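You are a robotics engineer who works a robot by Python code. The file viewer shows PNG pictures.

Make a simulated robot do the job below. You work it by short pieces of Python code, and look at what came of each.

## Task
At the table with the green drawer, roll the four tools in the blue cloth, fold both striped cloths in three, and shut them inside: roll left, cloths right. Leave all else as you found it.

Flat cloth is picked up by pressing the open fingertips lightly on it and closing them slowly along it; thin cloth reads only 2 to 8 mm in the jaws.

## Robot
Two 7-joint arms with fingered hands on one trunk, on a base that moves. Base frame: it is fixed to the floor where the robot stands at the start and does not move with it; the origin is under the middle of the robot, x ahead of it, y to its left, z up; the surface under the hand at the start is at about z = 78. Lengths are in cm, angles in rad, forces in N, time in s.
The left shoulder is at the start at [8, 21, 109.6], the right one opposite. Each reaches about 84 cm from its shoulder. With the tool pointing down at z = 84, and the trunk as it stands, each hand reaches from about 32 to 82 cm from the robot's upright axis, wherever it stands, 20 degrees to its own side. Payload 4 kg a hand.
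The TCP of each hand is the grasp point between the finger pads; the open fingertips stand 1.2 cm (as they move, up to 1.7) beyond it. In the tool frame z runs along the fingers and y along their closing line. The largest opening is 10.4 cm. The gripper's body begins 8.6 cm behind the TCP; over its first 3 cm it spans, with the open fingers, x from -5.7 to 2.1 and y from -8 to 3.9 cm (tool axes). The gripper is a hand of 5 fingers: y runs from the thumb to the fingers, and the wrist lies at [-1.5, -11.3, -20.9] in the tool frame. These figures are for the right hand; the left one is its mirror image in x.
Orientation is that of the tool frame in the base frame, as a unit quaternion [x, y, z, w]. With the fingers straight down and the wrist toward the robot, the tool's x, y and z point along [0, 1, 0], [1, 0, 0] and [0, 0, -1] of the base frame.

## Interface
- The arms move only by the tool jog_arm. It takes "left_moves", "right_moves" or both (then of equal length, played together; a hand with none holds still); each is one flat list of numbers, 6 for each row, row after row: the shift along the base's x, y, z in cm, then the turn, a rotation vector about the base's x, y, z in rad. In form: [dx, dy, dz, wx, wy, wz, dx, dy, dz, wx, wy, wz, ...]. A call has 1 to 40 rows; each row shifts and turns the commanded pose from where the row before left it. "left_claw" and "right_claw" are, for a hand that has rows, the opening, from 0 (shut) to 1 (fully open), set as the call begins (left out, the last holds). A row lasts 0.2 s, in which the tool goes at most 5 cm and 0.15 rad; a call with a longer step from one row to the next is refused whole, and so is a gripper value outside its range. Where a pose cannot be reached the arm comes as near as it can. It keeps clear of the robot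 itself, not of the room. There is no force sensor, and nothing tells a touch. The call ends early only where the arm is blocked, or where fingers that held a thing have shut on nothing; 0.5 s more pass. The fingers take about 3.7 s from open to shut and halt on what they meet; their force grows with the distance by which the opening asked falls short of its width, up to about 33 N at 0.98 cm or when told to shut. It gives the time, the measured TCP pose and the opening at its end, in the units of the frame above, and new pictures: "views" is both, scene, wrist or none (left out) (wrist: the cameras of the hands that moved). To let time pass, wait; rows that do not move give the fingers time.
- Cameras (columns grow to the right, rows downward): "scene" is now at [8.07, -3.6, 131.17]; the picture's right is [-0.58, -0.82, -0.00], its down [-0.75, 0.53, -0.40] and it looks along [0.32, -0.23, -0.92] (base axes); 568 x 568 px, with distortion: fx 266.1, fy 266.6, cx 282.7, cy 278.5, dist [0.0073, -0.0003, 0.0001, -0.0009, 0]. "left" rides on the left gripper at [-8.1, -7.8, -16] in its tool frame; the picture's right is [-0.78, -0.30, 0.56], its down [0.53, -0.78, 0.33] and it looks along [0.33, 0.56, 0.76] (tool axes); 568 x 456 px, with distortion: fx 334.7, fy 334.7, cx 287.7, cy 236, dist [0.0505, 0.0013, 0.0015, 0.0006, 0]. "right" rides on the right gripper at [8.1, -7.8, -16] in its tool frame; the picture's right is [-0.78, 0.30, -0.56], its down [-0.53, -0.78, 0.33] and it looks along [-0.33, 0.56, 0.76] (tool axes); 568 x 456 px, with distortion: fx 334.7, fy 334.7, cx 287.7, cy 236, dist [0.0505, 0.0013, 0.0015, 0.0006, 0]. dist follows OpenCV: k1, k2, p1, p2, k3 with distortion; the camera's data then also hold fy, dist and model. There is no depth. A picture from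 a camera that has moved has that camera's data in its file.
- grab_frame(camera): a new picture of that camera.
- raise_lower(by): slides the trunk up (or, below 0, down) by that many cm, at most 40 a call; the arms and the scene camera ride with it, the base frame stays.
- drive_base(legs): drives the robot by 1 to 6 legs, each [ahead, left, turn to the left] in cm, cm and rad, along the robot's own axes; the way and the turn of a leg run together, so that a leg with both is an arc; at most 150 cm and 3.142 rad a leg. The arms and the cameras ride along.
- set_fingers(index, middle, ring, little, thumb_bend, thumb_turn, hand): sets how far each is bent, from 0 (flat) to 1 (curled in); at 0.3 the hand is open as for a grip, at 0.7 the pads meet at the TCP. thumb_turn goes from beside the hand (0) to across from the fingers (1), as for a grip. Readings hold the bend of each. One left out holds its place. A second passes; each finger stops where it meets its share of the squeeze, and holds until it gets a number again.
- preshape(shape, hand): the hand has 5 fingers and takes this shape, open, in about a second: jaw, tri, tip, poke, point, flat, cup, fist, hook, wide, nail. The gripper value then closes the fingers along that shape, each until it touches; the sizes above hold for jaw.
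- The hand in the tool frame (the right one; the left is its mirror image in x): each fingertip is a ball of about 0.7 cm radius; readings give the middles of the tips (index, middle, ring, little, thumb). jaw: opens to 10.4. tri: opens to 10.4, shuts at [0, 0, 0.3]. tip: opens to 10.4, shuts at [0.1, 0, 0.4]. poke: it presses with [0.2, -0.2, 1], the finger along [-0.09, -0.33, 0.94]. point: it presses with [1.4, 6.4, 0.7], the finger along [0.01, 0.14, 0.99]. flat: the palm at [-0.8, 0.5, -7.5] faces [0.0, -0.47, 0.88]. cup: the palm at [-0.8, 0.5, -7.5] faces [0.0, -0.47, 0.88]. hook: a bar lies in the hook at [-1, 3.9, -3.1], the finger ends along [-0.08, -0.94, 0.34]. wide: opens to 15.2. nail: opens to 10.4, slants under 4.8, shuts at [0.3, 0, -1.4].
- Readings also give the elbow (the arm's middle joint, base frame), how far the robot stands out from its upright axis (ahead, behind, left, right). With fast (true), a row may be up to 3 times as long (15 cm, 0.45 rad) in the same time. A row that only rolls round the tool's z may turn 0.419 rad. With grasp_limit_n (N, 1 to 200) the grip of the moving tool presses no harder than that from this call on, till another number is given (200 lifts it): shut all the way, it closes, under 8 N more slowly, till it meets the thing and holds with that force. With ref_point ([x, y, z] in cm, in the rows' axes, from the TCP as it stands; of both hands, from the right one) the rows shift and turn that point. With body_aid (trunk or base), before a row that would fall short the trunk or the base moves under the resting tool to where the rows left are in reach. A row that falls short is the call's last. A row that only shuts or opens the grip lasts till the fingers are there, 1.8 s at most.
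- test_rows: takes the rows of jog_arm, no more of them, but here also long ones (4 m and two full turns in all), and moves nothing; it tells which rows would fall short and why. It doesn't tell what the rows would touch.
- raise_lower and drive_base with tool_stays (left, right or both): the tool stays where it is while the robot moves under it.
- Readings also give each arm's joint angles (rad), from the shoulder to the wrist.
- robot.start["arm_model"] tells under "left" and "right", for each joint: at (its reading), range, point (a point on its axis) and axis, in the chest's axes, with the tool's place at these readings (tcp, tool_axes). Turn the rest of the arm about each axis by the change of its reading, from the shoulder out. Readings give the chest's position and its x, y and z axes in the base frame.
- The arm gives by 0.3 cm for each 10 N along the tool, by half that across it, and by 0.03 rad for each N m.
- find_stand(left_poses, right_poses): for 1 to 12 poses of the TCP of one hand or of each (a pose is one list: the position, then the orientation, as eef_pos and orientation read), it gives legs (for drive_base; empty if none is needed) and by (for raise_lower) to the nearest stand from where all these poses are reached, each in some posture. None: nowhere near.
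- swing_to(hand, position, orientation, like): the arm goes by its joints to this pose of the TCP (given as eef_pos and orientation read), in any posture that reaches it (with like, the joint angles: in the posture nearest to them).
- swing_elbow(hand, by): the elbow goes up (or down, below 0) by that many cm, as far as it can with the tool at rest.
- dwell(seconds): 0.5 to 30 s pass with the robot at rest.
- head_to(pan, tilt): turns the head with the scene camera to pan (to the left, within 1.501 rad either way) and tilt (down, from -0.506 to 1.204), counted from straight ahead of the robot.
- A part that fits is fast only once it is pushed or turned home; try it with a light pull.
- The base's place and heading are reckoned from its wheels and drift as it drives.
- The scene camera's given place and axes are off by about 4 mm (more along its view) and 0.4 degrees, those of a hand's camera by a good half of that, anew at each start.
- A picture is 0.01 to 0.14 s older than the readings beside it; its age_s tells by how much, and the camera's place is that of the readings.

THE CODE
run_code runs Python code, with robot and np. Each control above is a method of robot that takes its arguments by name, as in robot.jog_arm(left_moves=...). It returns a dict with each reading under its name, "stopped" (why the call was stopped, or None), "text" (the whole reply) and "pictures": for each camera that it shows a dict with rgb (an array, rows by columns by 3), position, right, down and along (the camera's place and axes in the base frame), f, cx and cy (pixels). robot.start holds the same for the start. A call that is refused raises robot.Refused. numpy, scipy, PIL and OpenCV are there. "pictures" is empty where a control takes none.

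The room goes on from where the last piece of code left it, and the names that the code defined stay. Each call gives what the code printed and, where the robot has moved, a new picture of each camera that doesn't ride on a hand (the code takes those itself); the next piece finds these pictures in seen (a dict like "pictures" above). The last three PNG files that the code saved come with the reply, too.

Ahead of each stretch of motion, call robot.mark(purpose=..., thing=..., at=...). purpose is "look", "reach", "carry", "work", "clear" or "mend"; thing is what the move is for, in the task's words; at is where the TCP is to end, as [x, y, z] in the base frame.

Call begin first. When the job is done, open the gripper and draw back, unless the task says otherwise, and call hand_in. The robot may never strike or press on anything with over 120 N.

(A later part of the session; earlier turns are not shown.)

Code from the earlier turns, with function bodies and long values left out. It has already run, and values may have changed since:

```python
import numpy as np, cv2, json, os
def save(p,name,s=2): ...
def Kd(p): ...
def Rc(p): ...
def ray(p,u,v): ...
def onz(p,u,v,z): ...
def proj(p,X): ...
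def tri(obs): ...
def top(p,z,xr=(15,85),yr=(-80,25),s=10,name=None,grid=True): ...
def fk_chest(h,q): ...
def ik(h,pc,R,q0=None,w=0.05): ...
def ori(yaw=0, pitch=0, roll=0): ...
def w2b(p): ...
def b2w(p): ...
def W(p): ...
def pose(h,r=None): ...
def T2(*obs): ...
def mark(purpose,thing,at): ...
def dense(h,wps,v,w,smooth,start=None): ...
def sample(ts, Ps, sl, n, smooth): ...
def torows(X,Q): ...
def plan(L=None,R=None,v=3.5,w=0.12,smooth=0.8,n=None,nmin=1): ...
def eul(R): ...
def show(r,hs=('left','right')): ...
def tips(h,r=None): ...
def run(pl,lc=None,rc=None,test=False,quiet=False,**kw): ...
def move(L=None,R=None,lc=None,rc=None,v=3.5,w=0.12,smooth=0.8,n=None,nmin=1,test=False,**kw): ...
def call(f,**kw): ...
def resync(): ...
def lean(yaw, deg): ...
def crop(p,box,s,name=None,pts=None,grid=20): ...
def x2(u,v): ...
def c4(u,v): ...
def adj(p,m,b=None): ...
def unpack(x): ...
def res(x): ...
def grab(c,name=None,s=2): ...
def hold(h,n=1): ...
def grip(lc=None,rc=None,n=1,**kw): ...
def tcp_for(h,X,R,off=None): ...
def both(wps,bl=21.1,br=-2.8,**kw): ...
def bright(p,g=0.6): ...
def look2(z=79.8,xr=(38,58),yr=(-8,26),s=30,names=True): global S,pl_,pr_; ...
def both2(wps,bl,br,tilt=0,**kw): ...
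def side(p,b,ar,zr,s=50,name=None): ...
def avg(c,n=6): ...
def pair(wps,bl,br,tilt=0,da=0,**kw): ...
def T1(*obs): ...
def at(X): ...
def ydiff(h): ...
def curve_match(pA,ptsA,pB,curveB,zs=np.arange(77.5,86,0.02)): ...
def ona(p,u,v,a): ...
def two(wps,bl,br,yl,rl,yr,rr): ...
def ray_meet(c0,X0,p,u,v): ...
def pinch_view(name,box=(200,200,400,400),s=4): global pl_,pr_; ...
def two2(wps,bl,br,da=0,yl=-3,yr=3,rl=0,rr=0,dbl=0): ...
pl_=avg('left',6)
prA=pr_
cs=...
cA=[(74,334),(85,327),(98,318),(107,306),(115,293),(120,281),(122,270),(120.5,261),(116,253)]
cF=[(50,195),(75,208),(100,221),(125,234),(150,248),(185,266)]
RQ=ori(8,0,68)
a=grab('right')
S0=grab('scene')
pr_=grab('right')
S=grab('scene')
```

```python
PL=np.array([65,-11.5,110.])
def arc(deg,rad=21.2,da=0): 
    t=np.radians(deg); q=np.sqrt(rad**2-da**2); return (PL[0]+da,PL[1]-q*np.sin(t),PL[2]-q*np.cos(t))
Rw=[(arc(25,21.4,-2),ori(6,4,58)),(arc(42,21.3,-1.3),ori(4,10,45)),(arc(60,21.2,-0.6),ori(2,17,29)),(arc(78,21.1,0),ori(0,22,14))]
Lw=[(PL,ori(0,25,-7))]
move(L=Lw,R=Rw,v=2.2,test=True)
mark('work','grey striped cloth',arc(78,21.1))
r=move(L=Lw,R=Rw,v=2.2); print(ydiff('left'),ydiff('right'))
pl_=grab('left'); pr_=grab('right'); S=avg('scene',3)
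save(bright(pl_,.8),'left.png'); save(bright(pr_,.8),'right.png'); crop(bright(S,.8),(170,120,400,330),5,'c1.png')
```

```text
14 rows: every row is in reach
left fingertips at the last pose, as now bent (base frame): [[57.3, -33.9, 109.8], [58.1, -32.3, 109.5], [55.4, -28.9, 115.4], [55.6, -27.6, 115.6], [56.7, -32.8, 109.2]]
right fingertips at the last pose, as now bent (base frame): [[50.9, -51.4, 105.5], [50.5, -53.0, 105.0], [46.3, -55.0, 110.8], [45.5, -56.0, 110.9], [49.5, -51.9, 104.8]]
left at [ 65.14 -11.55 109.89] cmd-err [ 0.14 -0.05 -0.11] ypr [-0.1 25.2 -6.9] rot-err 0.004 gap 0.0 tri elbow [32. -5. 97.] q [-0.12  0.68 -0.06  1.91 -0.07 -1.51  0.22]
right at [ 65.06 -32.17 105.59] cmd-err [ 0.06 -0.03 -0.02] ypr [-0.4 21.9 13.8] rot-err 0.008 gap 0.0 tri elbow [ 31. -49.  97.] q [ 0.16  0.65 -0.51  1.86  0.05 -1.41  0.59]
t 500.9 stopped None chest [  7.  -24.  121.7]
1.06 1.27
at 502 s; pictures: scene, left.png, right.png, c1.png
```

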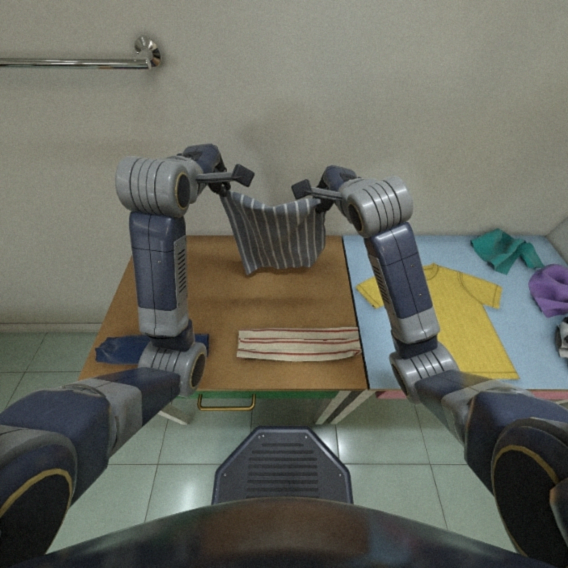

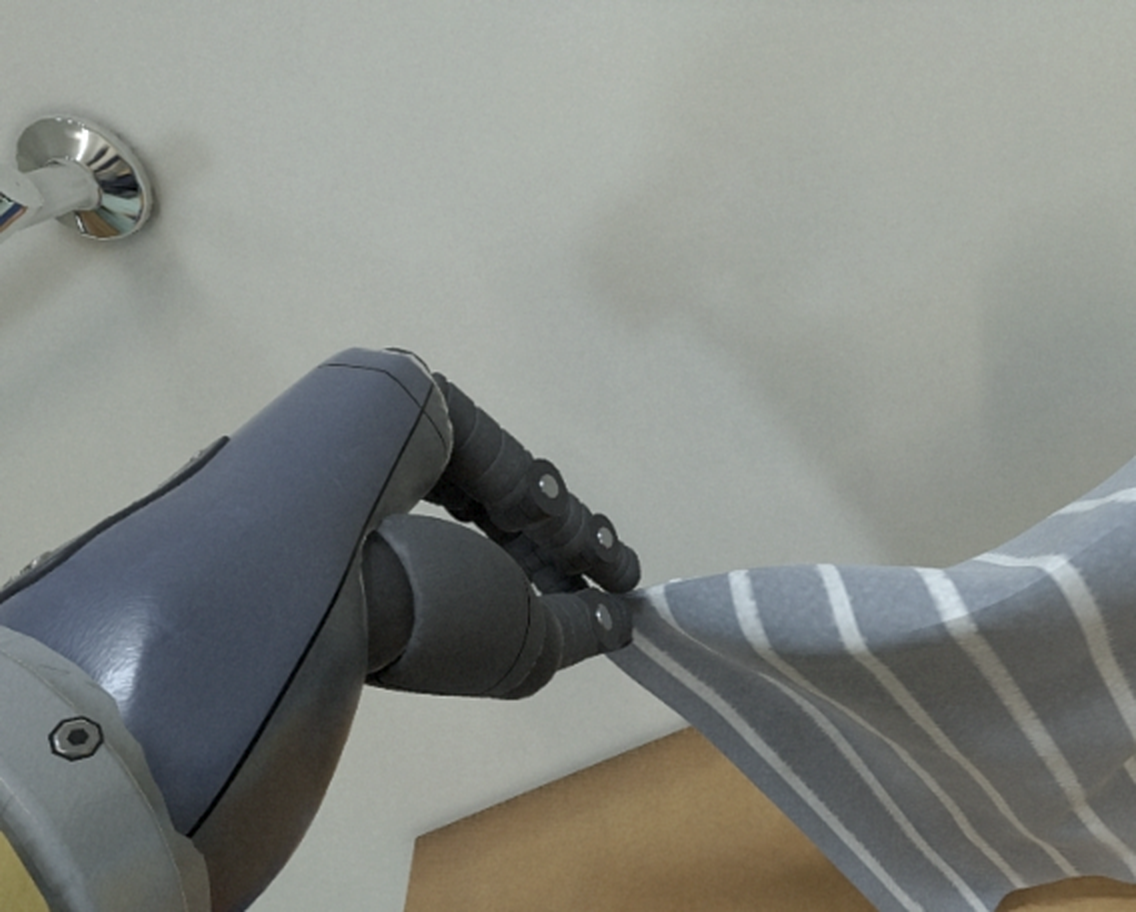

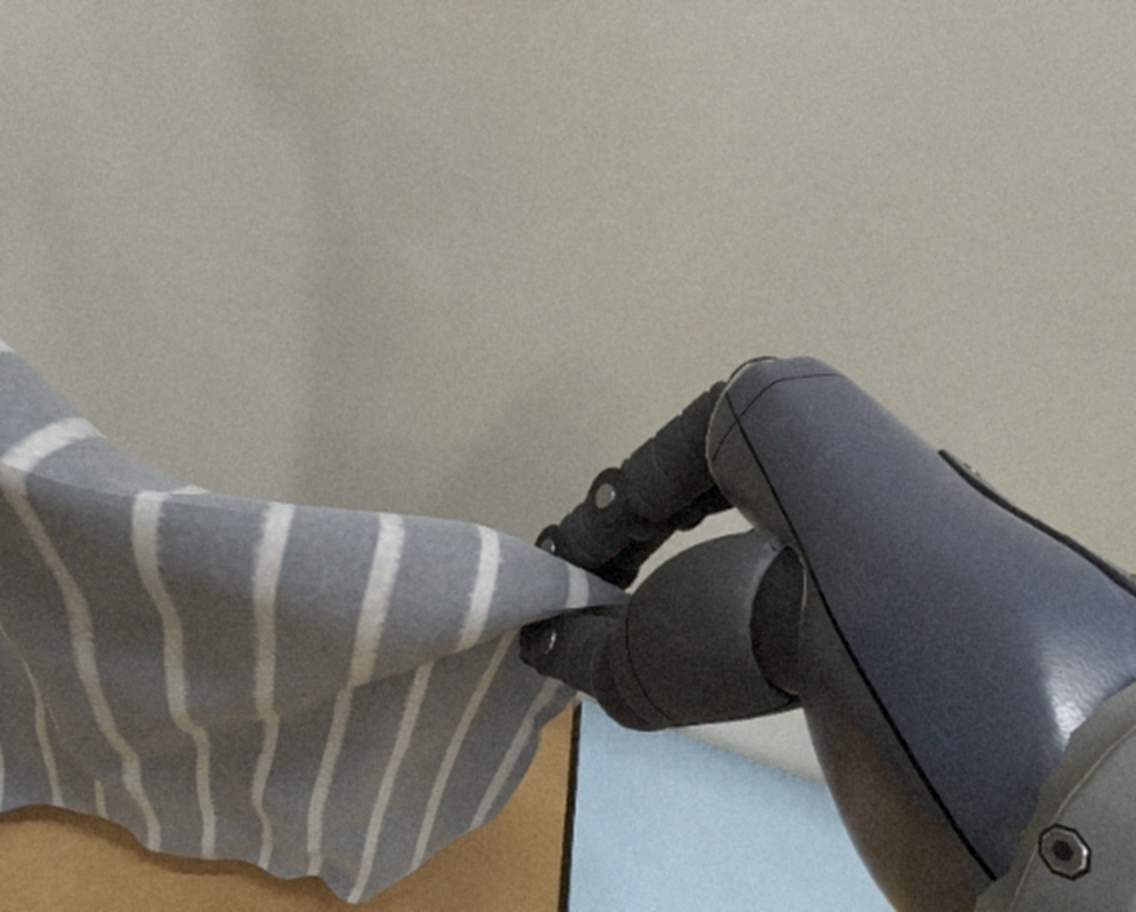

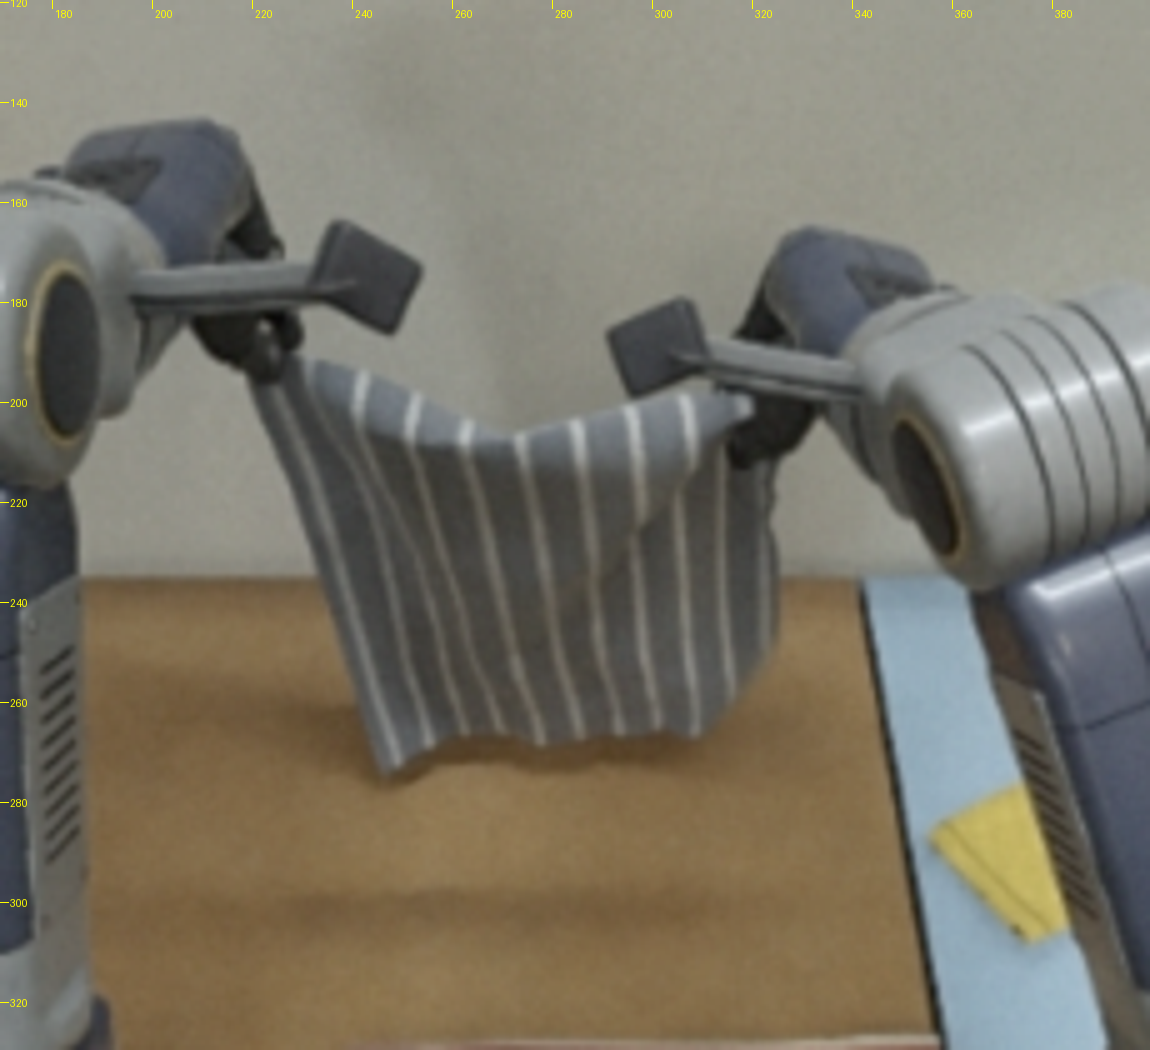

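```python
pl_=avg('left',3); pr_=avg('right',3)
sc={1:(249,272.5),2:(255.5,268.5),3:(262.5,266.3),4:(269.5,266),5:(277.5,268),6:(285.5,267.7),7:(293.5,267),8:(301,265.5),9:(308.7,267),10:(316,258.5)}
rr={3:(29,402),4:(51,408),5:(77,424),6:(104,428),7:(132,432),8:(156,437),9:(177,450),10:(207,434),11:(238,412)}
for k in range(3,11): print(k,T1((S,*sc[k]),(pr_,*rr[k])))
ll={1:(450,456),3:(535,437)}
print(T1((S,*sc[3]),(pl_,535,437)))
crop(bright(S,.8),(230,225,340,290),10,'c1.png',grid=10)
```

```text
3 (array([ 66.21, -18.24,  81.76]), [[0.0, -0.0], [-0.0, -0.0]])
4 (array([ 65.84, -20.29,  82.42]), [[-0.2, -0.1], [0.6, 0.5]])
5 (array([ 65.23, -22.74,  82.19]), [[0.1, 0.0], [-0.4, -0.2]])
6 (array([ 65.39, -25.03,  82.15]), [[-0.1, -0.0], [0.2, 0.1]])
7 (array([ 65.55, -27.42,  82.26]), [[0.0, -0.0], [-0.1, -0.1]])
8 (array([ 65.16, -29.55,  83.48]), [[0.1, -0.0], [-0.2, -0.1]])
9 (array([ 64.54, -31.73,  83.57]), [[0.0, -0.0], [-0.1, -0.0]])
10 (array([ 65.12, -33.5 ,  86.68]), [[-0.1, 0.0], [0.5, 0.0]])
(array([ 65.1 , -19.3 ,  83.78]), [[3.1, -1.3], [-8.0, 7.7]])
at 504 s; pictures: c1.png
```

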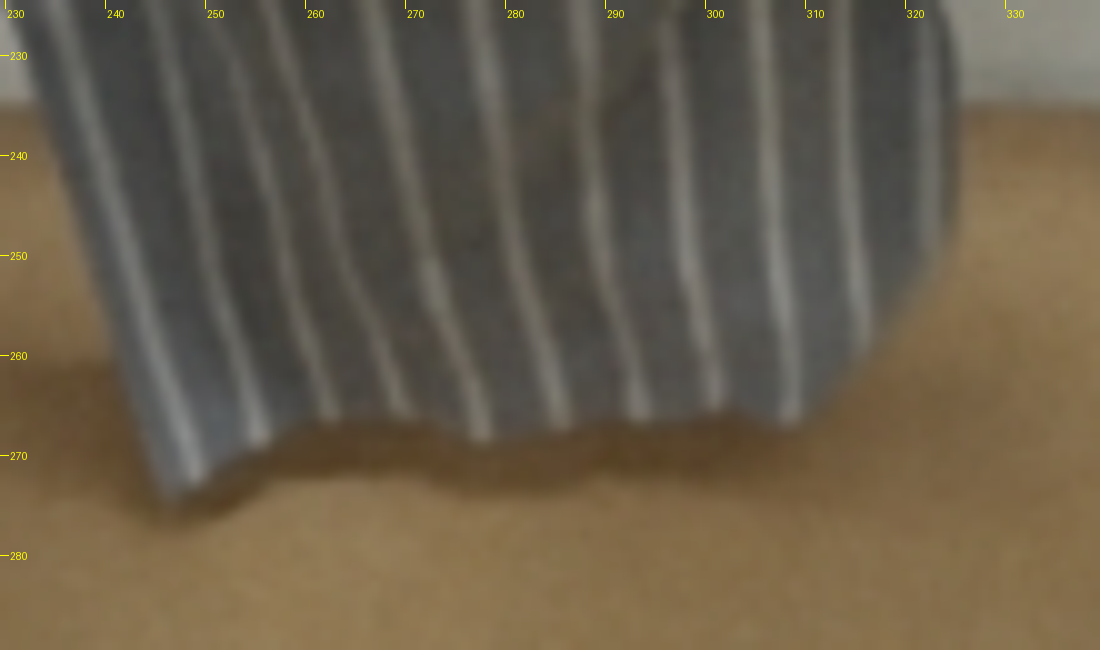

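```python
BL,BR=-11.5,-32.4
def gw(wps,dz=5.5,da=0,rl=-7,rr=12):
    return [((a,BL,z),ori(0,p,rl)) for a,z,p in wps],[((a+da,BR,z-dz),ori(0,p,rr)) for a,z,p in wps]
Lw,Rw=gw([(65.5,107,22),(60,102,15),(55,97.3,8),(52.5,96.3,5)])
move(L=Lw,R=Rw,v=1.8,test=True)
mark('work','grey striped cloth',(52.5,BL,96.3))
r=move(L=Lw,R=Rw,v=1.8); print(ydiff('left'),ydiff('right'))
pl_=grab('left'); pr_=grab('right'); S=avg('scene',3)
save(bright(pl_,.8),'left.png'); save(bright(pr_,.8),'right.png'); crop(bright(S,.8),(190,190,380,350),6,'c1.png')
```

```text
14 rows: every row is in reach
left fingertips at the last pose, as now bent (base frame): [[45.5, -29.6, 96.0], [46.2, -28.0, 95.7], [45.7, -25.3, 102.4], [46.0, -24.0, 102.7], [44.7, -28.4, 95.8]]
right fingertips at the last pose, as now bent (base frame): [[38.9, -47.4, 90.6], [38.5, -49.0, 90.1], [36.2, -51.6, 96.6], [35.6, -52.7, 96.9], [37.5, -47.9, 90.3]]
left at [ 52.57 -11.57  96.23] cmd-err [ 0.07 -0.07 -0.07] ypr [-0.2  4.8 -7. ] rot-err 0.005 gap 0.0 tri elbow [21. -4. 92.] q [-0.13  0.28 -0.06  2.13 -0.02 -1.66  0.23]
right at [ 52.5  -32.35  90.78] cmd-err [ 0.    0.05 -0.02] ypr [-0.2  4.9 11.8] rot-err 0.005 gap 0.0 tri elbow [ 17. -47.  92.] q [ 0.24  0.14 -0.56  2.04 -0.01 -1.4   0.43]
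t 507.5 stopped None chest [  6.9 -24.  121.7]
1.1 1.27
at 508 s; pictures: scene, left.png, right.png, c1.png
```

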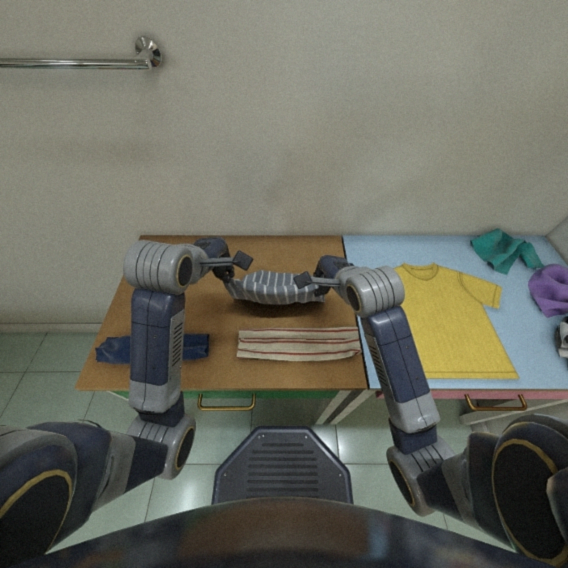

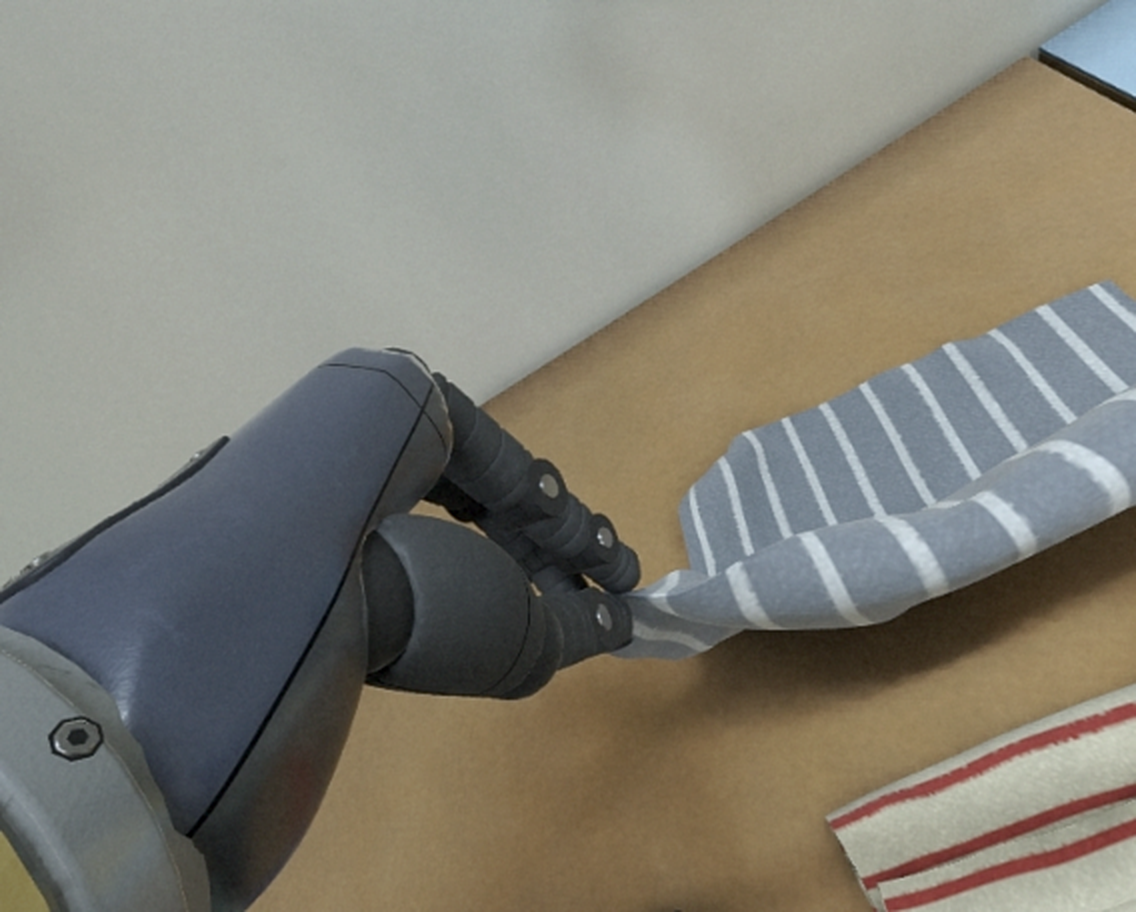

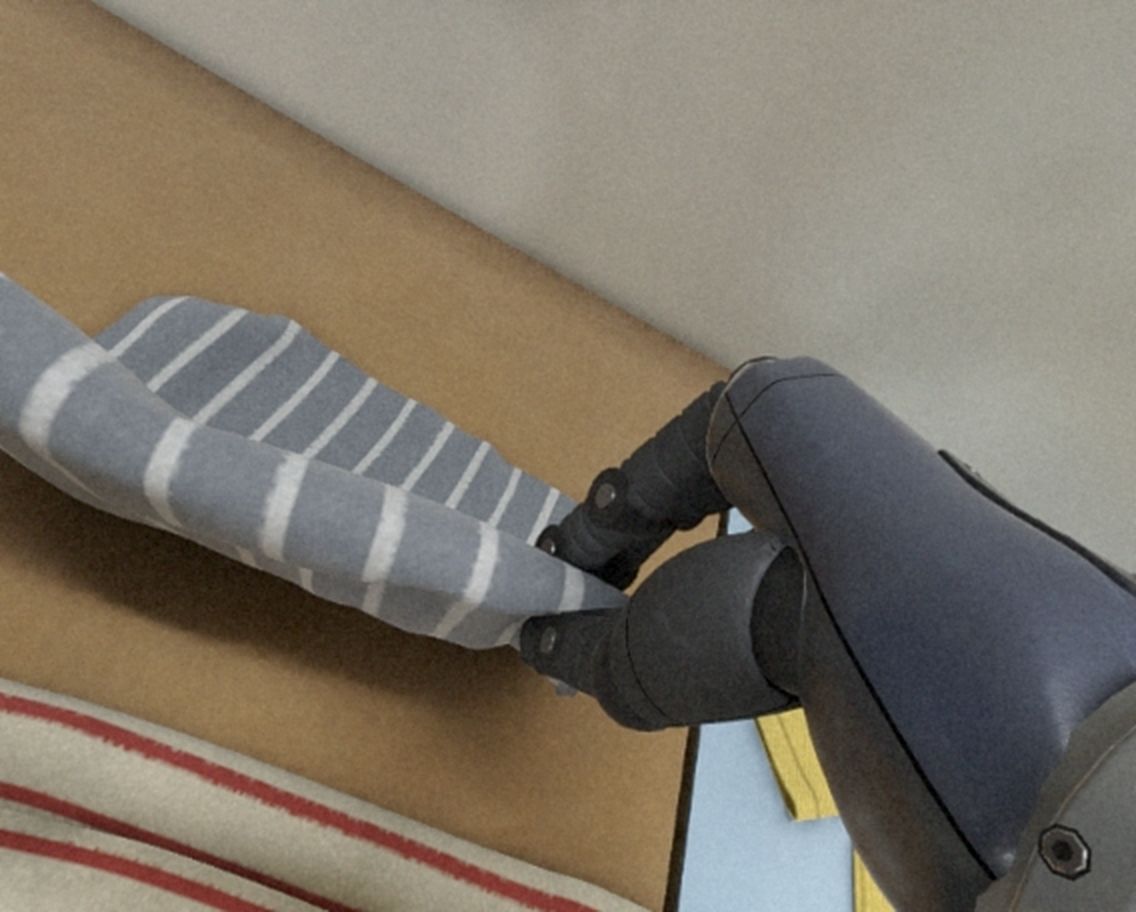

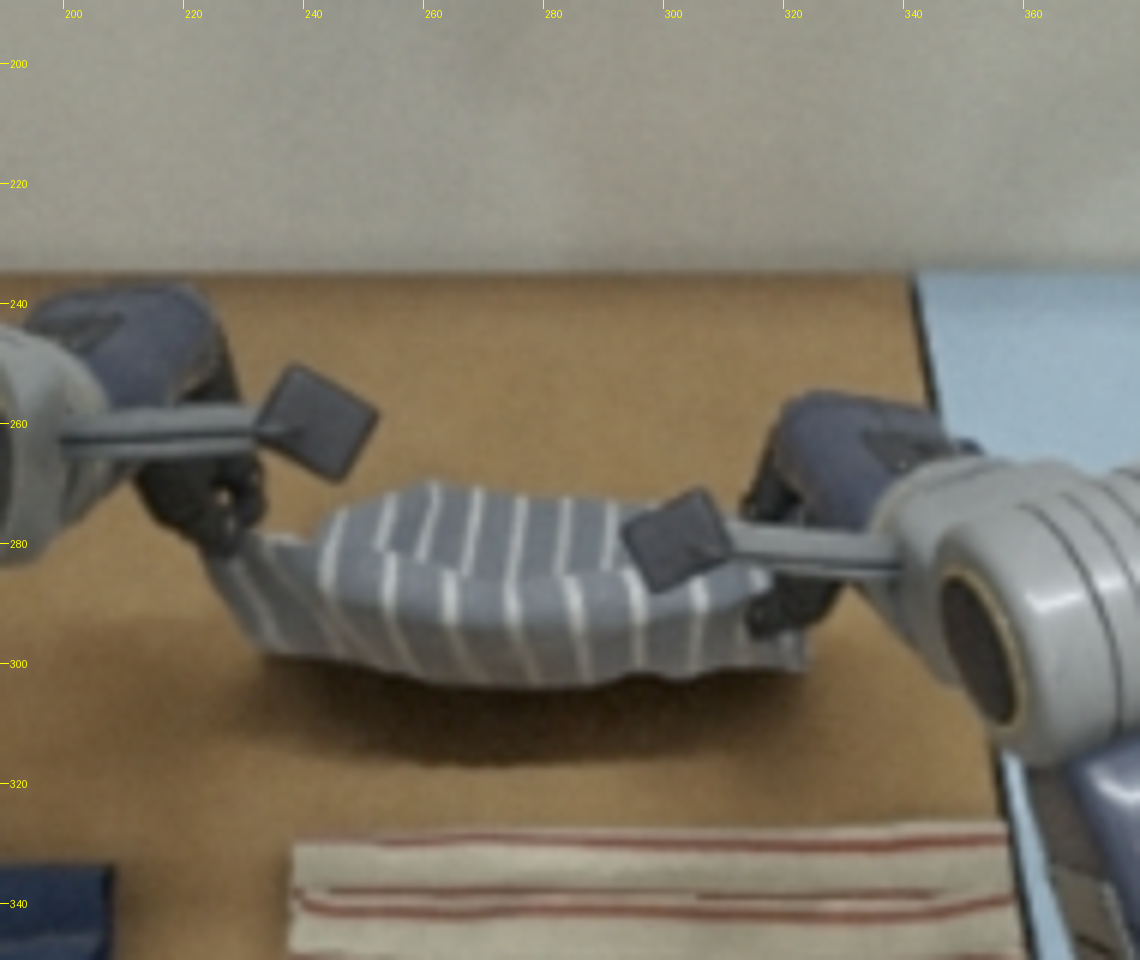

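```python
pl_=avg('left',3); pr_=avg('right',3)
top(bright(pl_,.8),78.3,xr=(50,72),yr=(-42,-6),s=30,name='tl.png')
top(bright(pr_,.8),78.3,xr=(50,72),yr=(-42,-6),s=30,name='tr.png')
crop(bright(pl_,.8),(325,195,415,295),10,'c1.png',grid=10)
```

```text
at 513 s; pictures: tl.png, tr.png, c1.png
```

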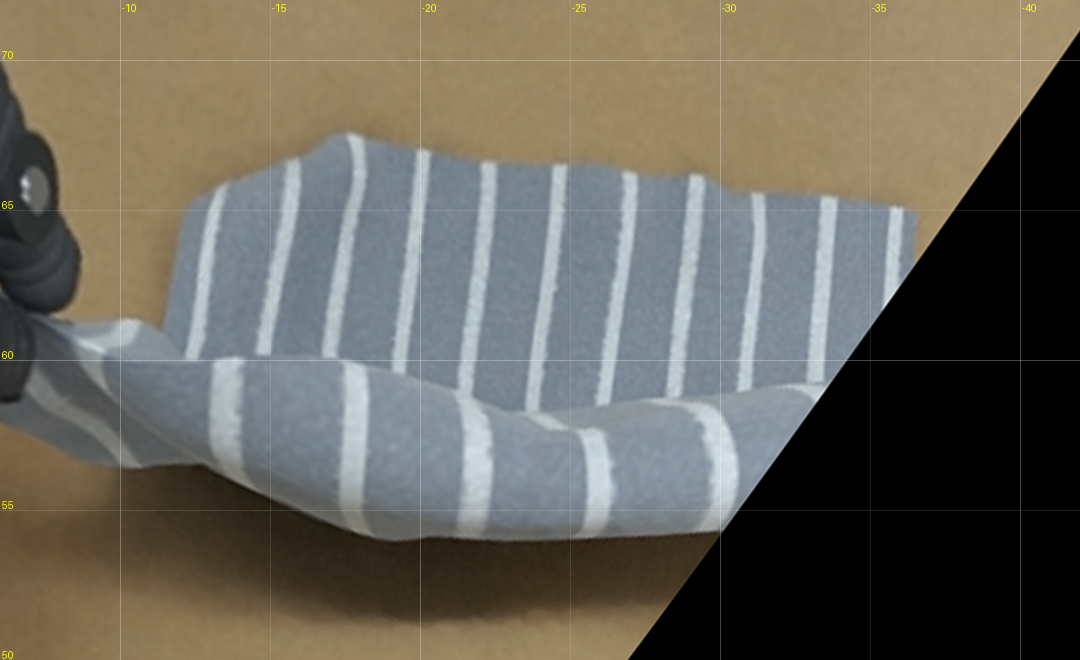

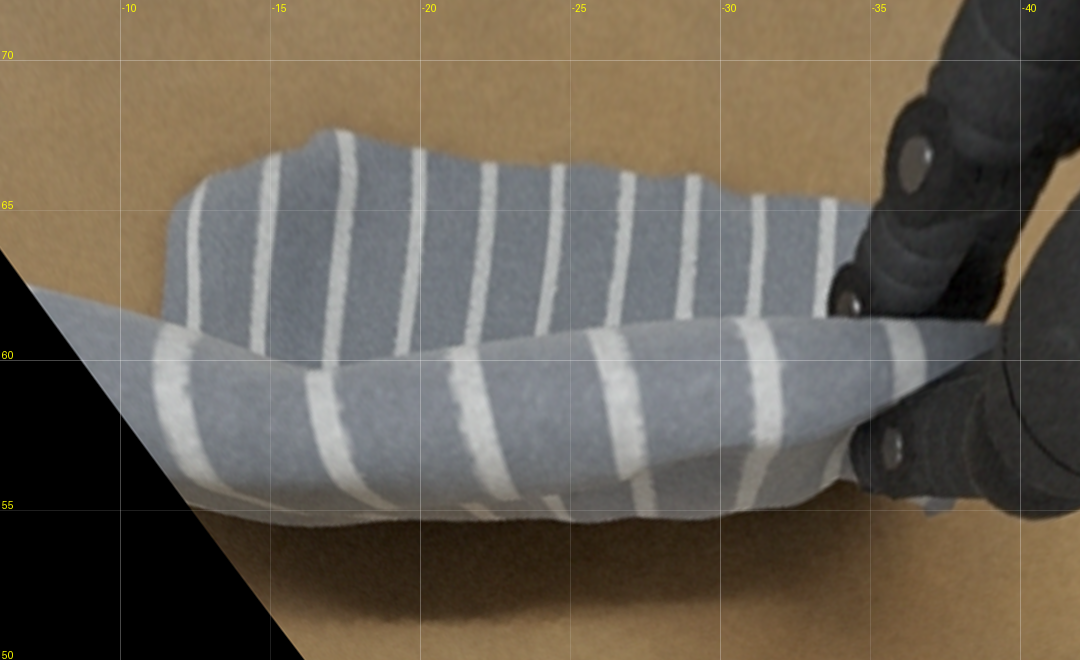

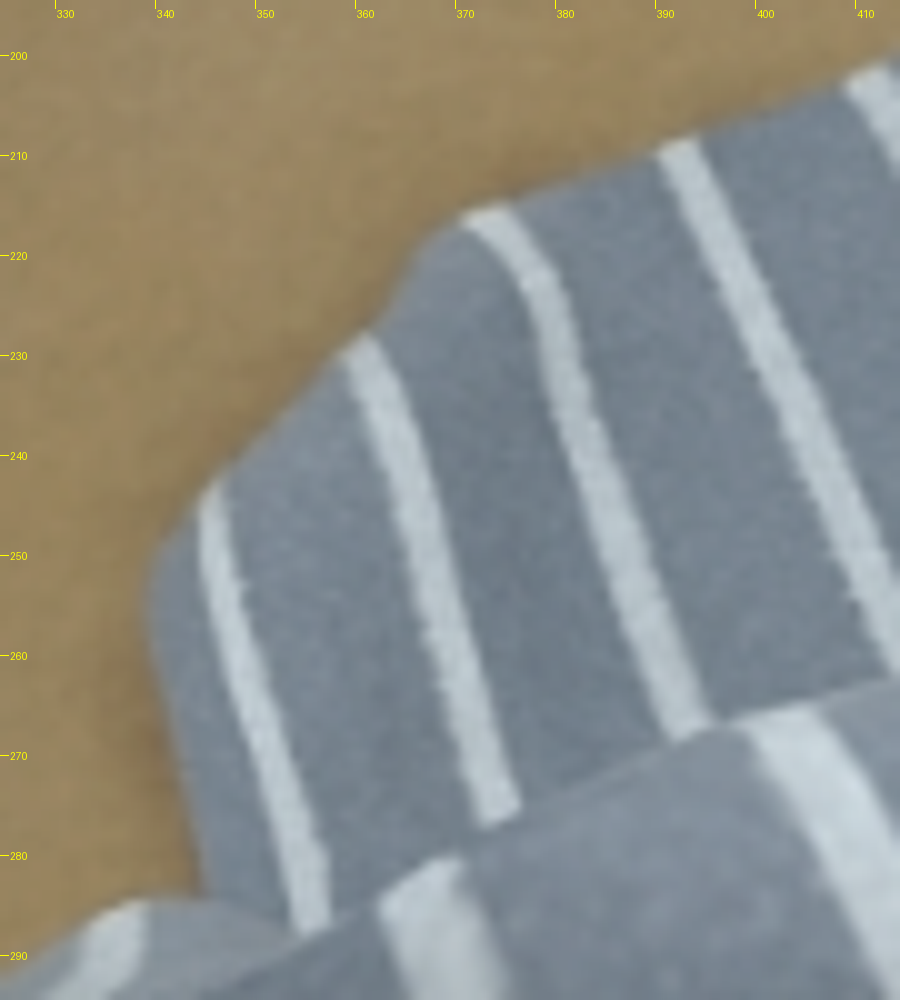

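```python
BL,BR=-13.3,-34.2
Lw,Rw=gw([(48.3,96.9,3)],dz=6.1)
mark('work','grey striped cloth',(48.3,BL,96.9))
r=move(L=Lw,R=Rw,v=1.8); print(ydiff('left'),ydiff('right'))
pl_=grab('left'); pr_=grab('right'); S=avg('scene',3)
top(bright(pl_,.8),78.3,xr=(46,72),yr=(-42,-6),s=30,name='tl.png')
top(bright(pr_,.8),78.3,xr=(46,72),yr=(-42,-6),s=30,name='tr.png')
```

```text
left at [ 48.37 -13.38  96.86] cmd-err [ 0.07 -0.08 -0.04] ypr [ 0.   3.1 -7. ] rot-err 0.002 gap 0.0 tri elbow [20. -4. 92.] q [-0.19  0.23 -0.11  2.24 -0.09 -1.77  0.31]
right at [ 48.33 -34.2   90.82] cmd-err [ 0.03 -0.    0.02] ypr [-0.   3.  11.8] rot-err 0.003 gap 0.0 tri elbow [ 13. -46.  92.] q [ 0.28  0.01 -0.53  2.17 -0.   -1.45  0.32]
t 514.6 stopped None chest [  6.9 -24.1 121.7]
1.1 1.27
at 515 s; pictures: scene, tl.png, tr.png
```

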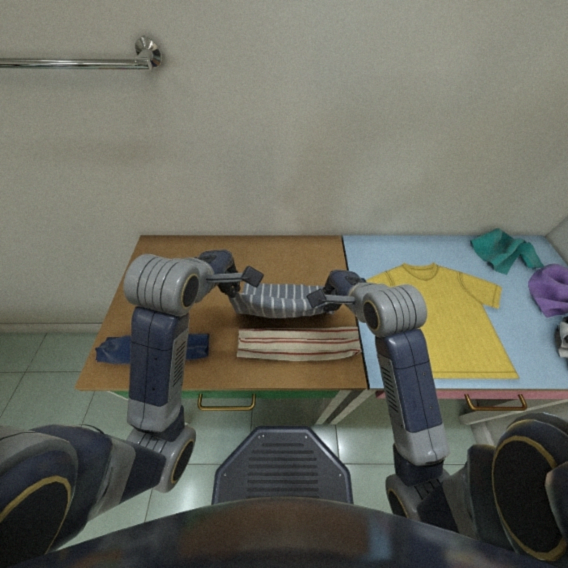

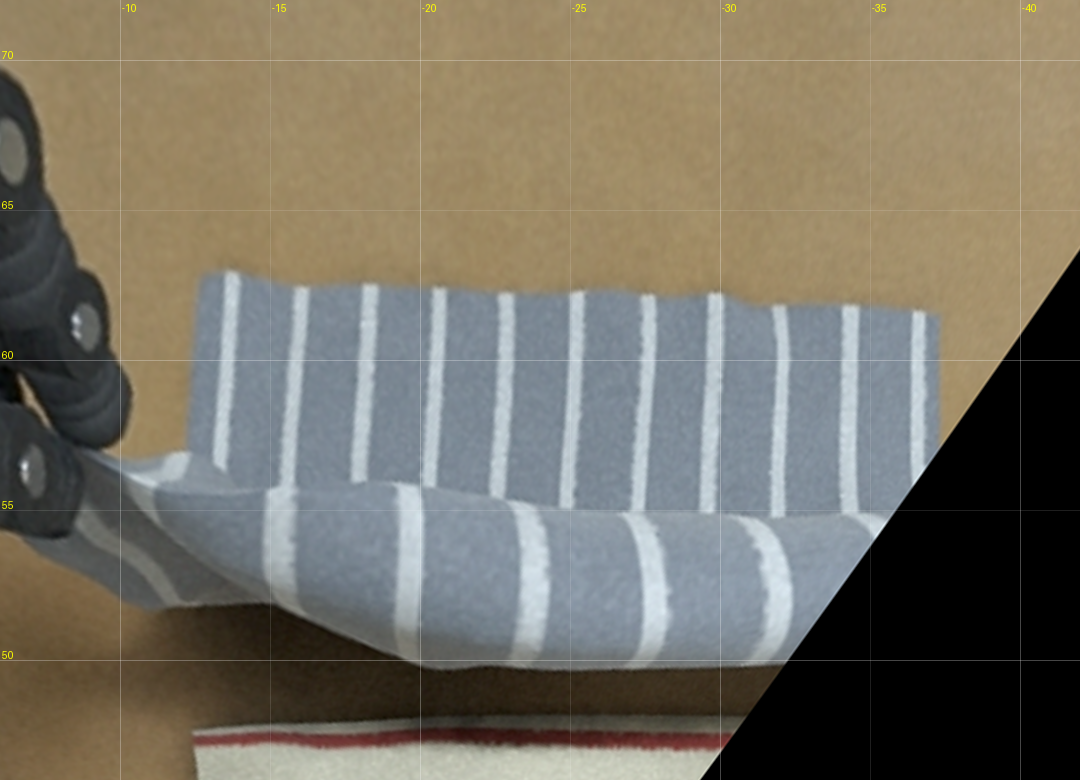

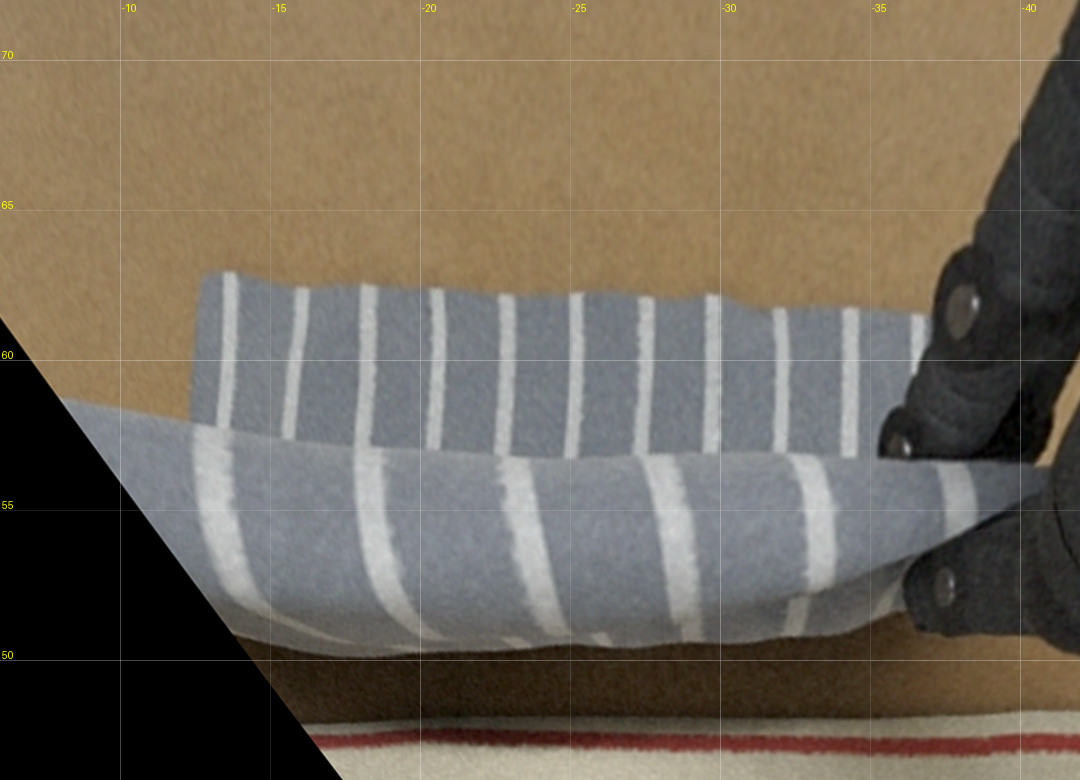

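```python
Lw=[((a,b,z),ori(0,p,-7)) for a,b,z,p in [(52.5,-13.4,96.1,2),(57,-13.6,92.7,0),(62,-13.8,88.0,0),(66,-14,84.2,0),(68.3,-14.1,81.6,0)]]
Rw=[((a,b,z),ori(0,p,12)) for a,b,z,p in [(51.6,-34.3,90.1,2),(54.7,-34.5,88.0,0),(57.8,-34.7,85.2,0),(60.3,-34.9,82.8,0),(61.6,-35,81.4,0)]]
pl=plan(Lw,Rw,v=1.8)
print(np.linalg.norm(pl['left'][0]-pl['right'][0],axis=1).round(1))
print(np.hstack([pl['left'][0],pl['right'][0]]).round(1))
```

```text
[21.8 21.8 21.7 21.7 21.6 21.5 21.5 21.5 21.5 21.5 21.5 21.6 21.6 21.7
 21.8 21.9 21.9]
[[ 48.3 -13.3  96.9  48.3 -34.2  90.8]
 [ 48.9 -13.3  96.8  48.7 -34.2  90.7]
 [ 50.4 -13.4  96.5  49.7 -34.2  90.5]
 [ 52.1 -13.4  96.1  50.8 -34.3  90.3]
 [ 53.7 -13.5  95.2  51.9 -34.3  89.9]
 [ 55.1 -13.5  94.1  52.8 -34.4  89.3]
 [ 56.5 -13.6  93.1  53.8 -34.4  88.6]
 [ 57.9 -13.6  91.9  54.7 -34.5  87.9]
 [ 59.2 -13.7  90.7  55.6 -34.6  87.2]
 [ 60.5 -13.7  89.4  56.5 -34.6  86.4]
 [ 61.8 -13.8  88.2  57.3 -34.7  85.6]
 [ 63.1 -13.9  87.   58.2 -34.7  84.8]
 [ 64.4 -13.9  85.8  59.  -34.8  84. ]
 [ 65.7 -14.   84.5  59.8 -34.9  83.2]
 [ 66.9 -14.   83.2  60.7 -34.9  82.4]
 [ 67.9 -14.1  82.   61.4 -35.   81.7]
 [ 68.3 -14.1  81.6  61.6 -35.   81.4]]
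at 515 s; pictures: none, as the robot has not moved
```

```python
mark('work','grey striped cloth',(68.3,-14.1,81.6))
r=run(pl); print(ydiff('left'),ydiff('right'))
pl_=grab('left'); pr_=grab('right'); S=avg('scene',3)
save(bright(pl_,.8),'left.png'); save(bright(pr_,.8),'right.png'); crop(bright(S,.8),(200,215,370,345),6,'c1.png')
```

```text
left at [ 68.41 -14.13  81.59] cmd-err [ 0.11 -0.03 -0.01] ypr [ 0.2  0.  -6.9] rot-err 0.003 gap 0.0 tri elbow [28. -5. 95.] q [-0.13  0.53 -0.06  1.23  0.   -1.1   0.23]
right at [ 61.67 -35.    81.34] cmd-err [ 0.07  0.   -0.06] ypr [-0.1  0.  11.6] rot-err 0.007 gap 0.0 tri elbow [ 22. -48.  93.] q [ 0.28  0.34 -0.53  1.51  0.18 -1.13  0.33]
t 519.1 stopped None chest [  7.  -24.1 121.6]
1.1 1.27
at 519 s; pictures: scene, left.png, right.png, c1.png
```

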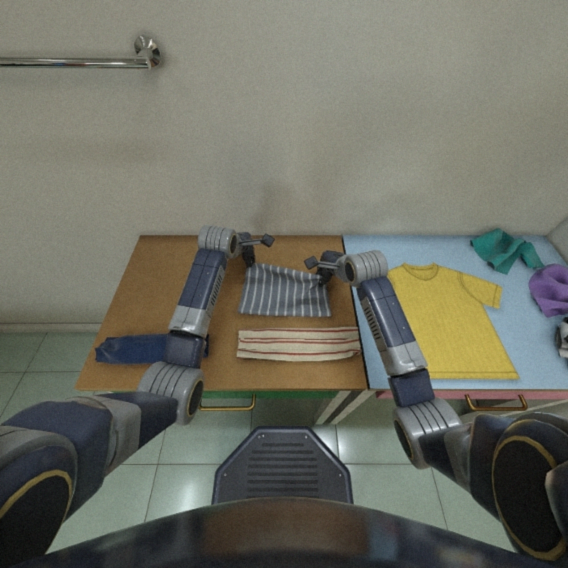

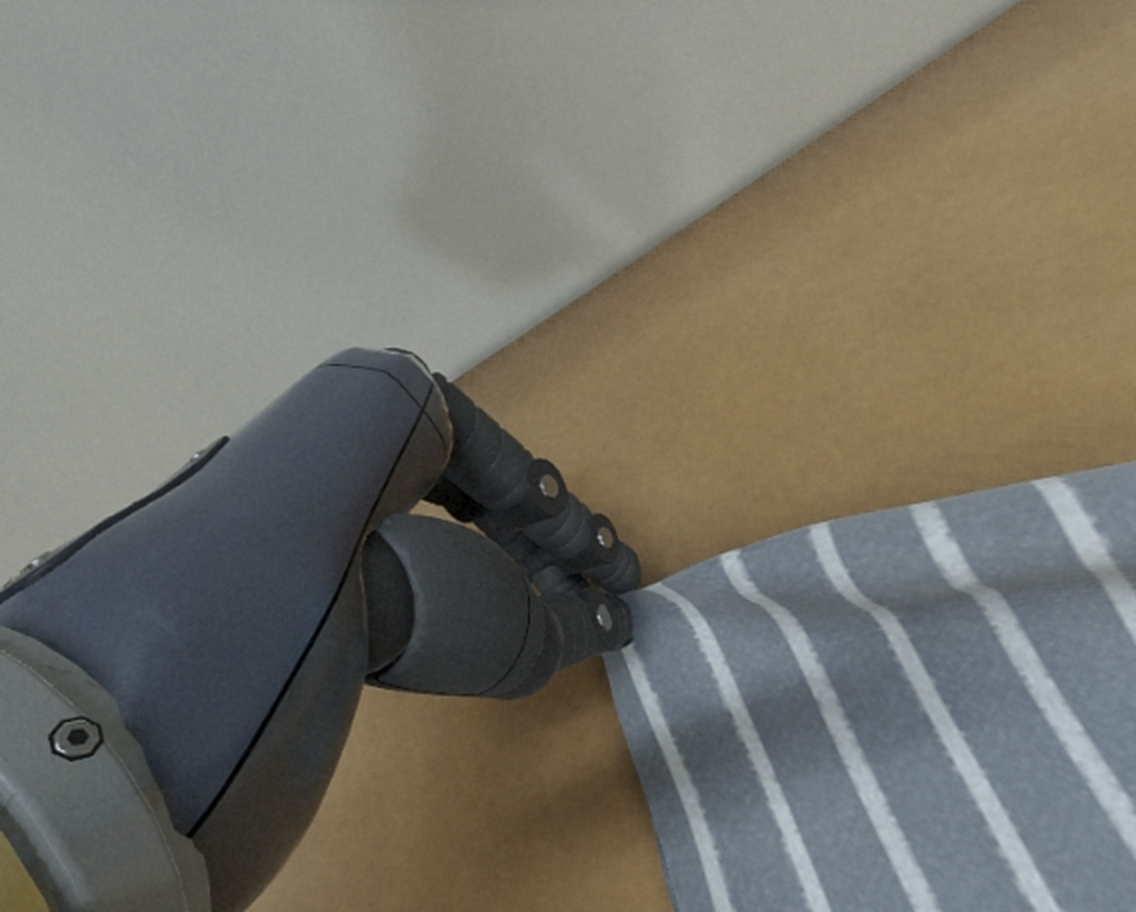

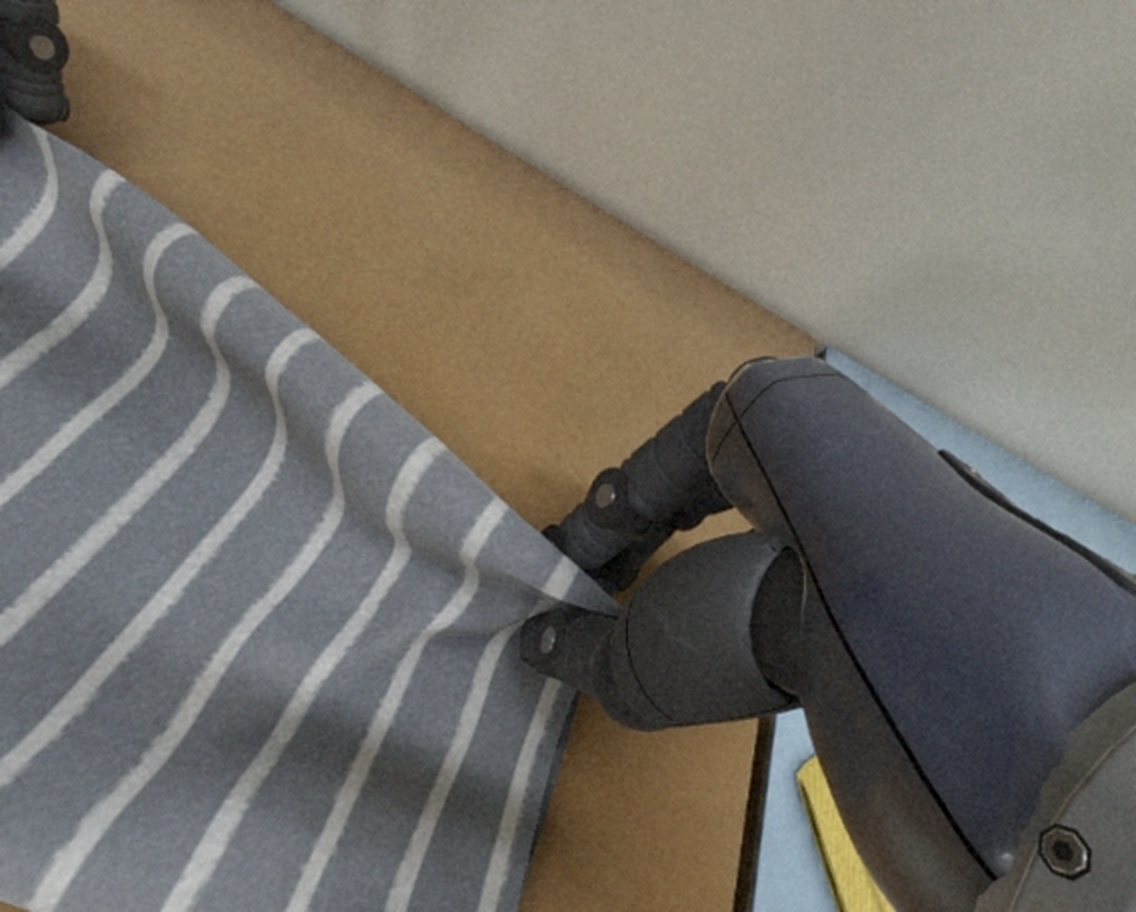

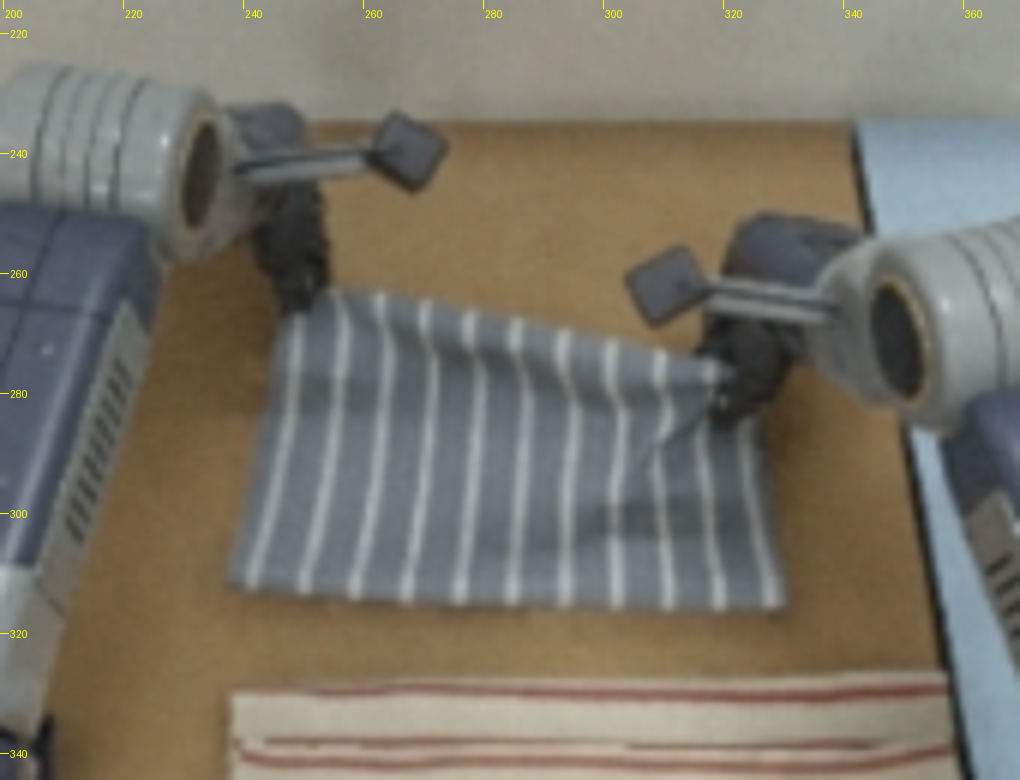

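```python
mark('work','grey striped cloth',(69.2,-14.1,79.3))
r=move(L=[((69.2,-14.1,79.25),ori(0,0,-3))],R=[((62.6,-35,79.15),ori(0,-2,3))],v=1.0)
print(tips('right'))
a=grab('right')
r=move(L=[((70.4,-14.1,79.2),ori(0,0,-3))],R=[((65.6,-35,79.05),ori(0,-2,2))],lc=2.6,rc=6.0,n=11)
print(tips('right'))
pl_=grab('left'); pr_=grab('right'); S=avg('scene',3)
save(bright(pl_,.8),'left.png'); save(bright(pr_,.8),'right.png'); crop(bright(S,.8),(200,215,370,345),6,'c1.png')
```

```text
left at [ 69.25 -14.17  79.46] cmd-err [ 0.05 -0.07  0.21] ypr [-0.2  0.4 -3. ] rot-err 0.009 gap 0.0 tri elbow [29. -5. 95.] q [-0.14  0.55 -0.08  1.12 -0.06 -1.03  0.26]
right at [ 62.66 -35.    79.5 ] cmd-err [ 0.06 -0.    0.35] ypr [-0.  -1.9  3. ] rot-err 0.001 gap 0.0 tri elbow [ 25. -48.  94.] q [ 0.21  0.42 -0.57  1.4   0.04 -1.16  0.4 ]
t 520.3 stopped None chest [  6.9 -24.1 121.7]
[[ 62.77 -34.01  79.16]
 [ 62.86 -35.59  78.94]
 [ 62.44 -37.86  85.95]
 [ 62.33 -39.16  86.4 ]
 [ 61.55 -35.01  79.13]]
left at [ 70.49 -14.12  79.3 ] cmd-err [ 0.09 -0.02  0.1 ] ypr [ 0.2  0.1 -3. ] rot-err 0.004 gap 2.67 tri elbow [30. -5. 96.] q [-0.14  0.6  -0.08  1.05 -0.06 -1.01  0.26]
right at [ 65.68 -35.03  79.31] cmd-err [ 0.08 -0.03  0.26] ypr [-0.2 -1.8  1.6] rot-err 0.008 gap 5.86 tri elbow [ 28. -48.  95.] q [ 0.16  0.52 -0.56  1.26  0.06 -1.12  0.42]
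t 523.2 stopped None chest [  6.9 -24.1 121.6]
[[ 69.37 -34.08  78.87]
 [ 69.15 -35.81  78.79]
 [ 65.22 -37.74  84.92]
 [ 65.08 -38.83  85.38]
 [ 61.93 -35.09  79.15]]
at 523 s; pictures: scene, left.png, right.png, c1.png
```

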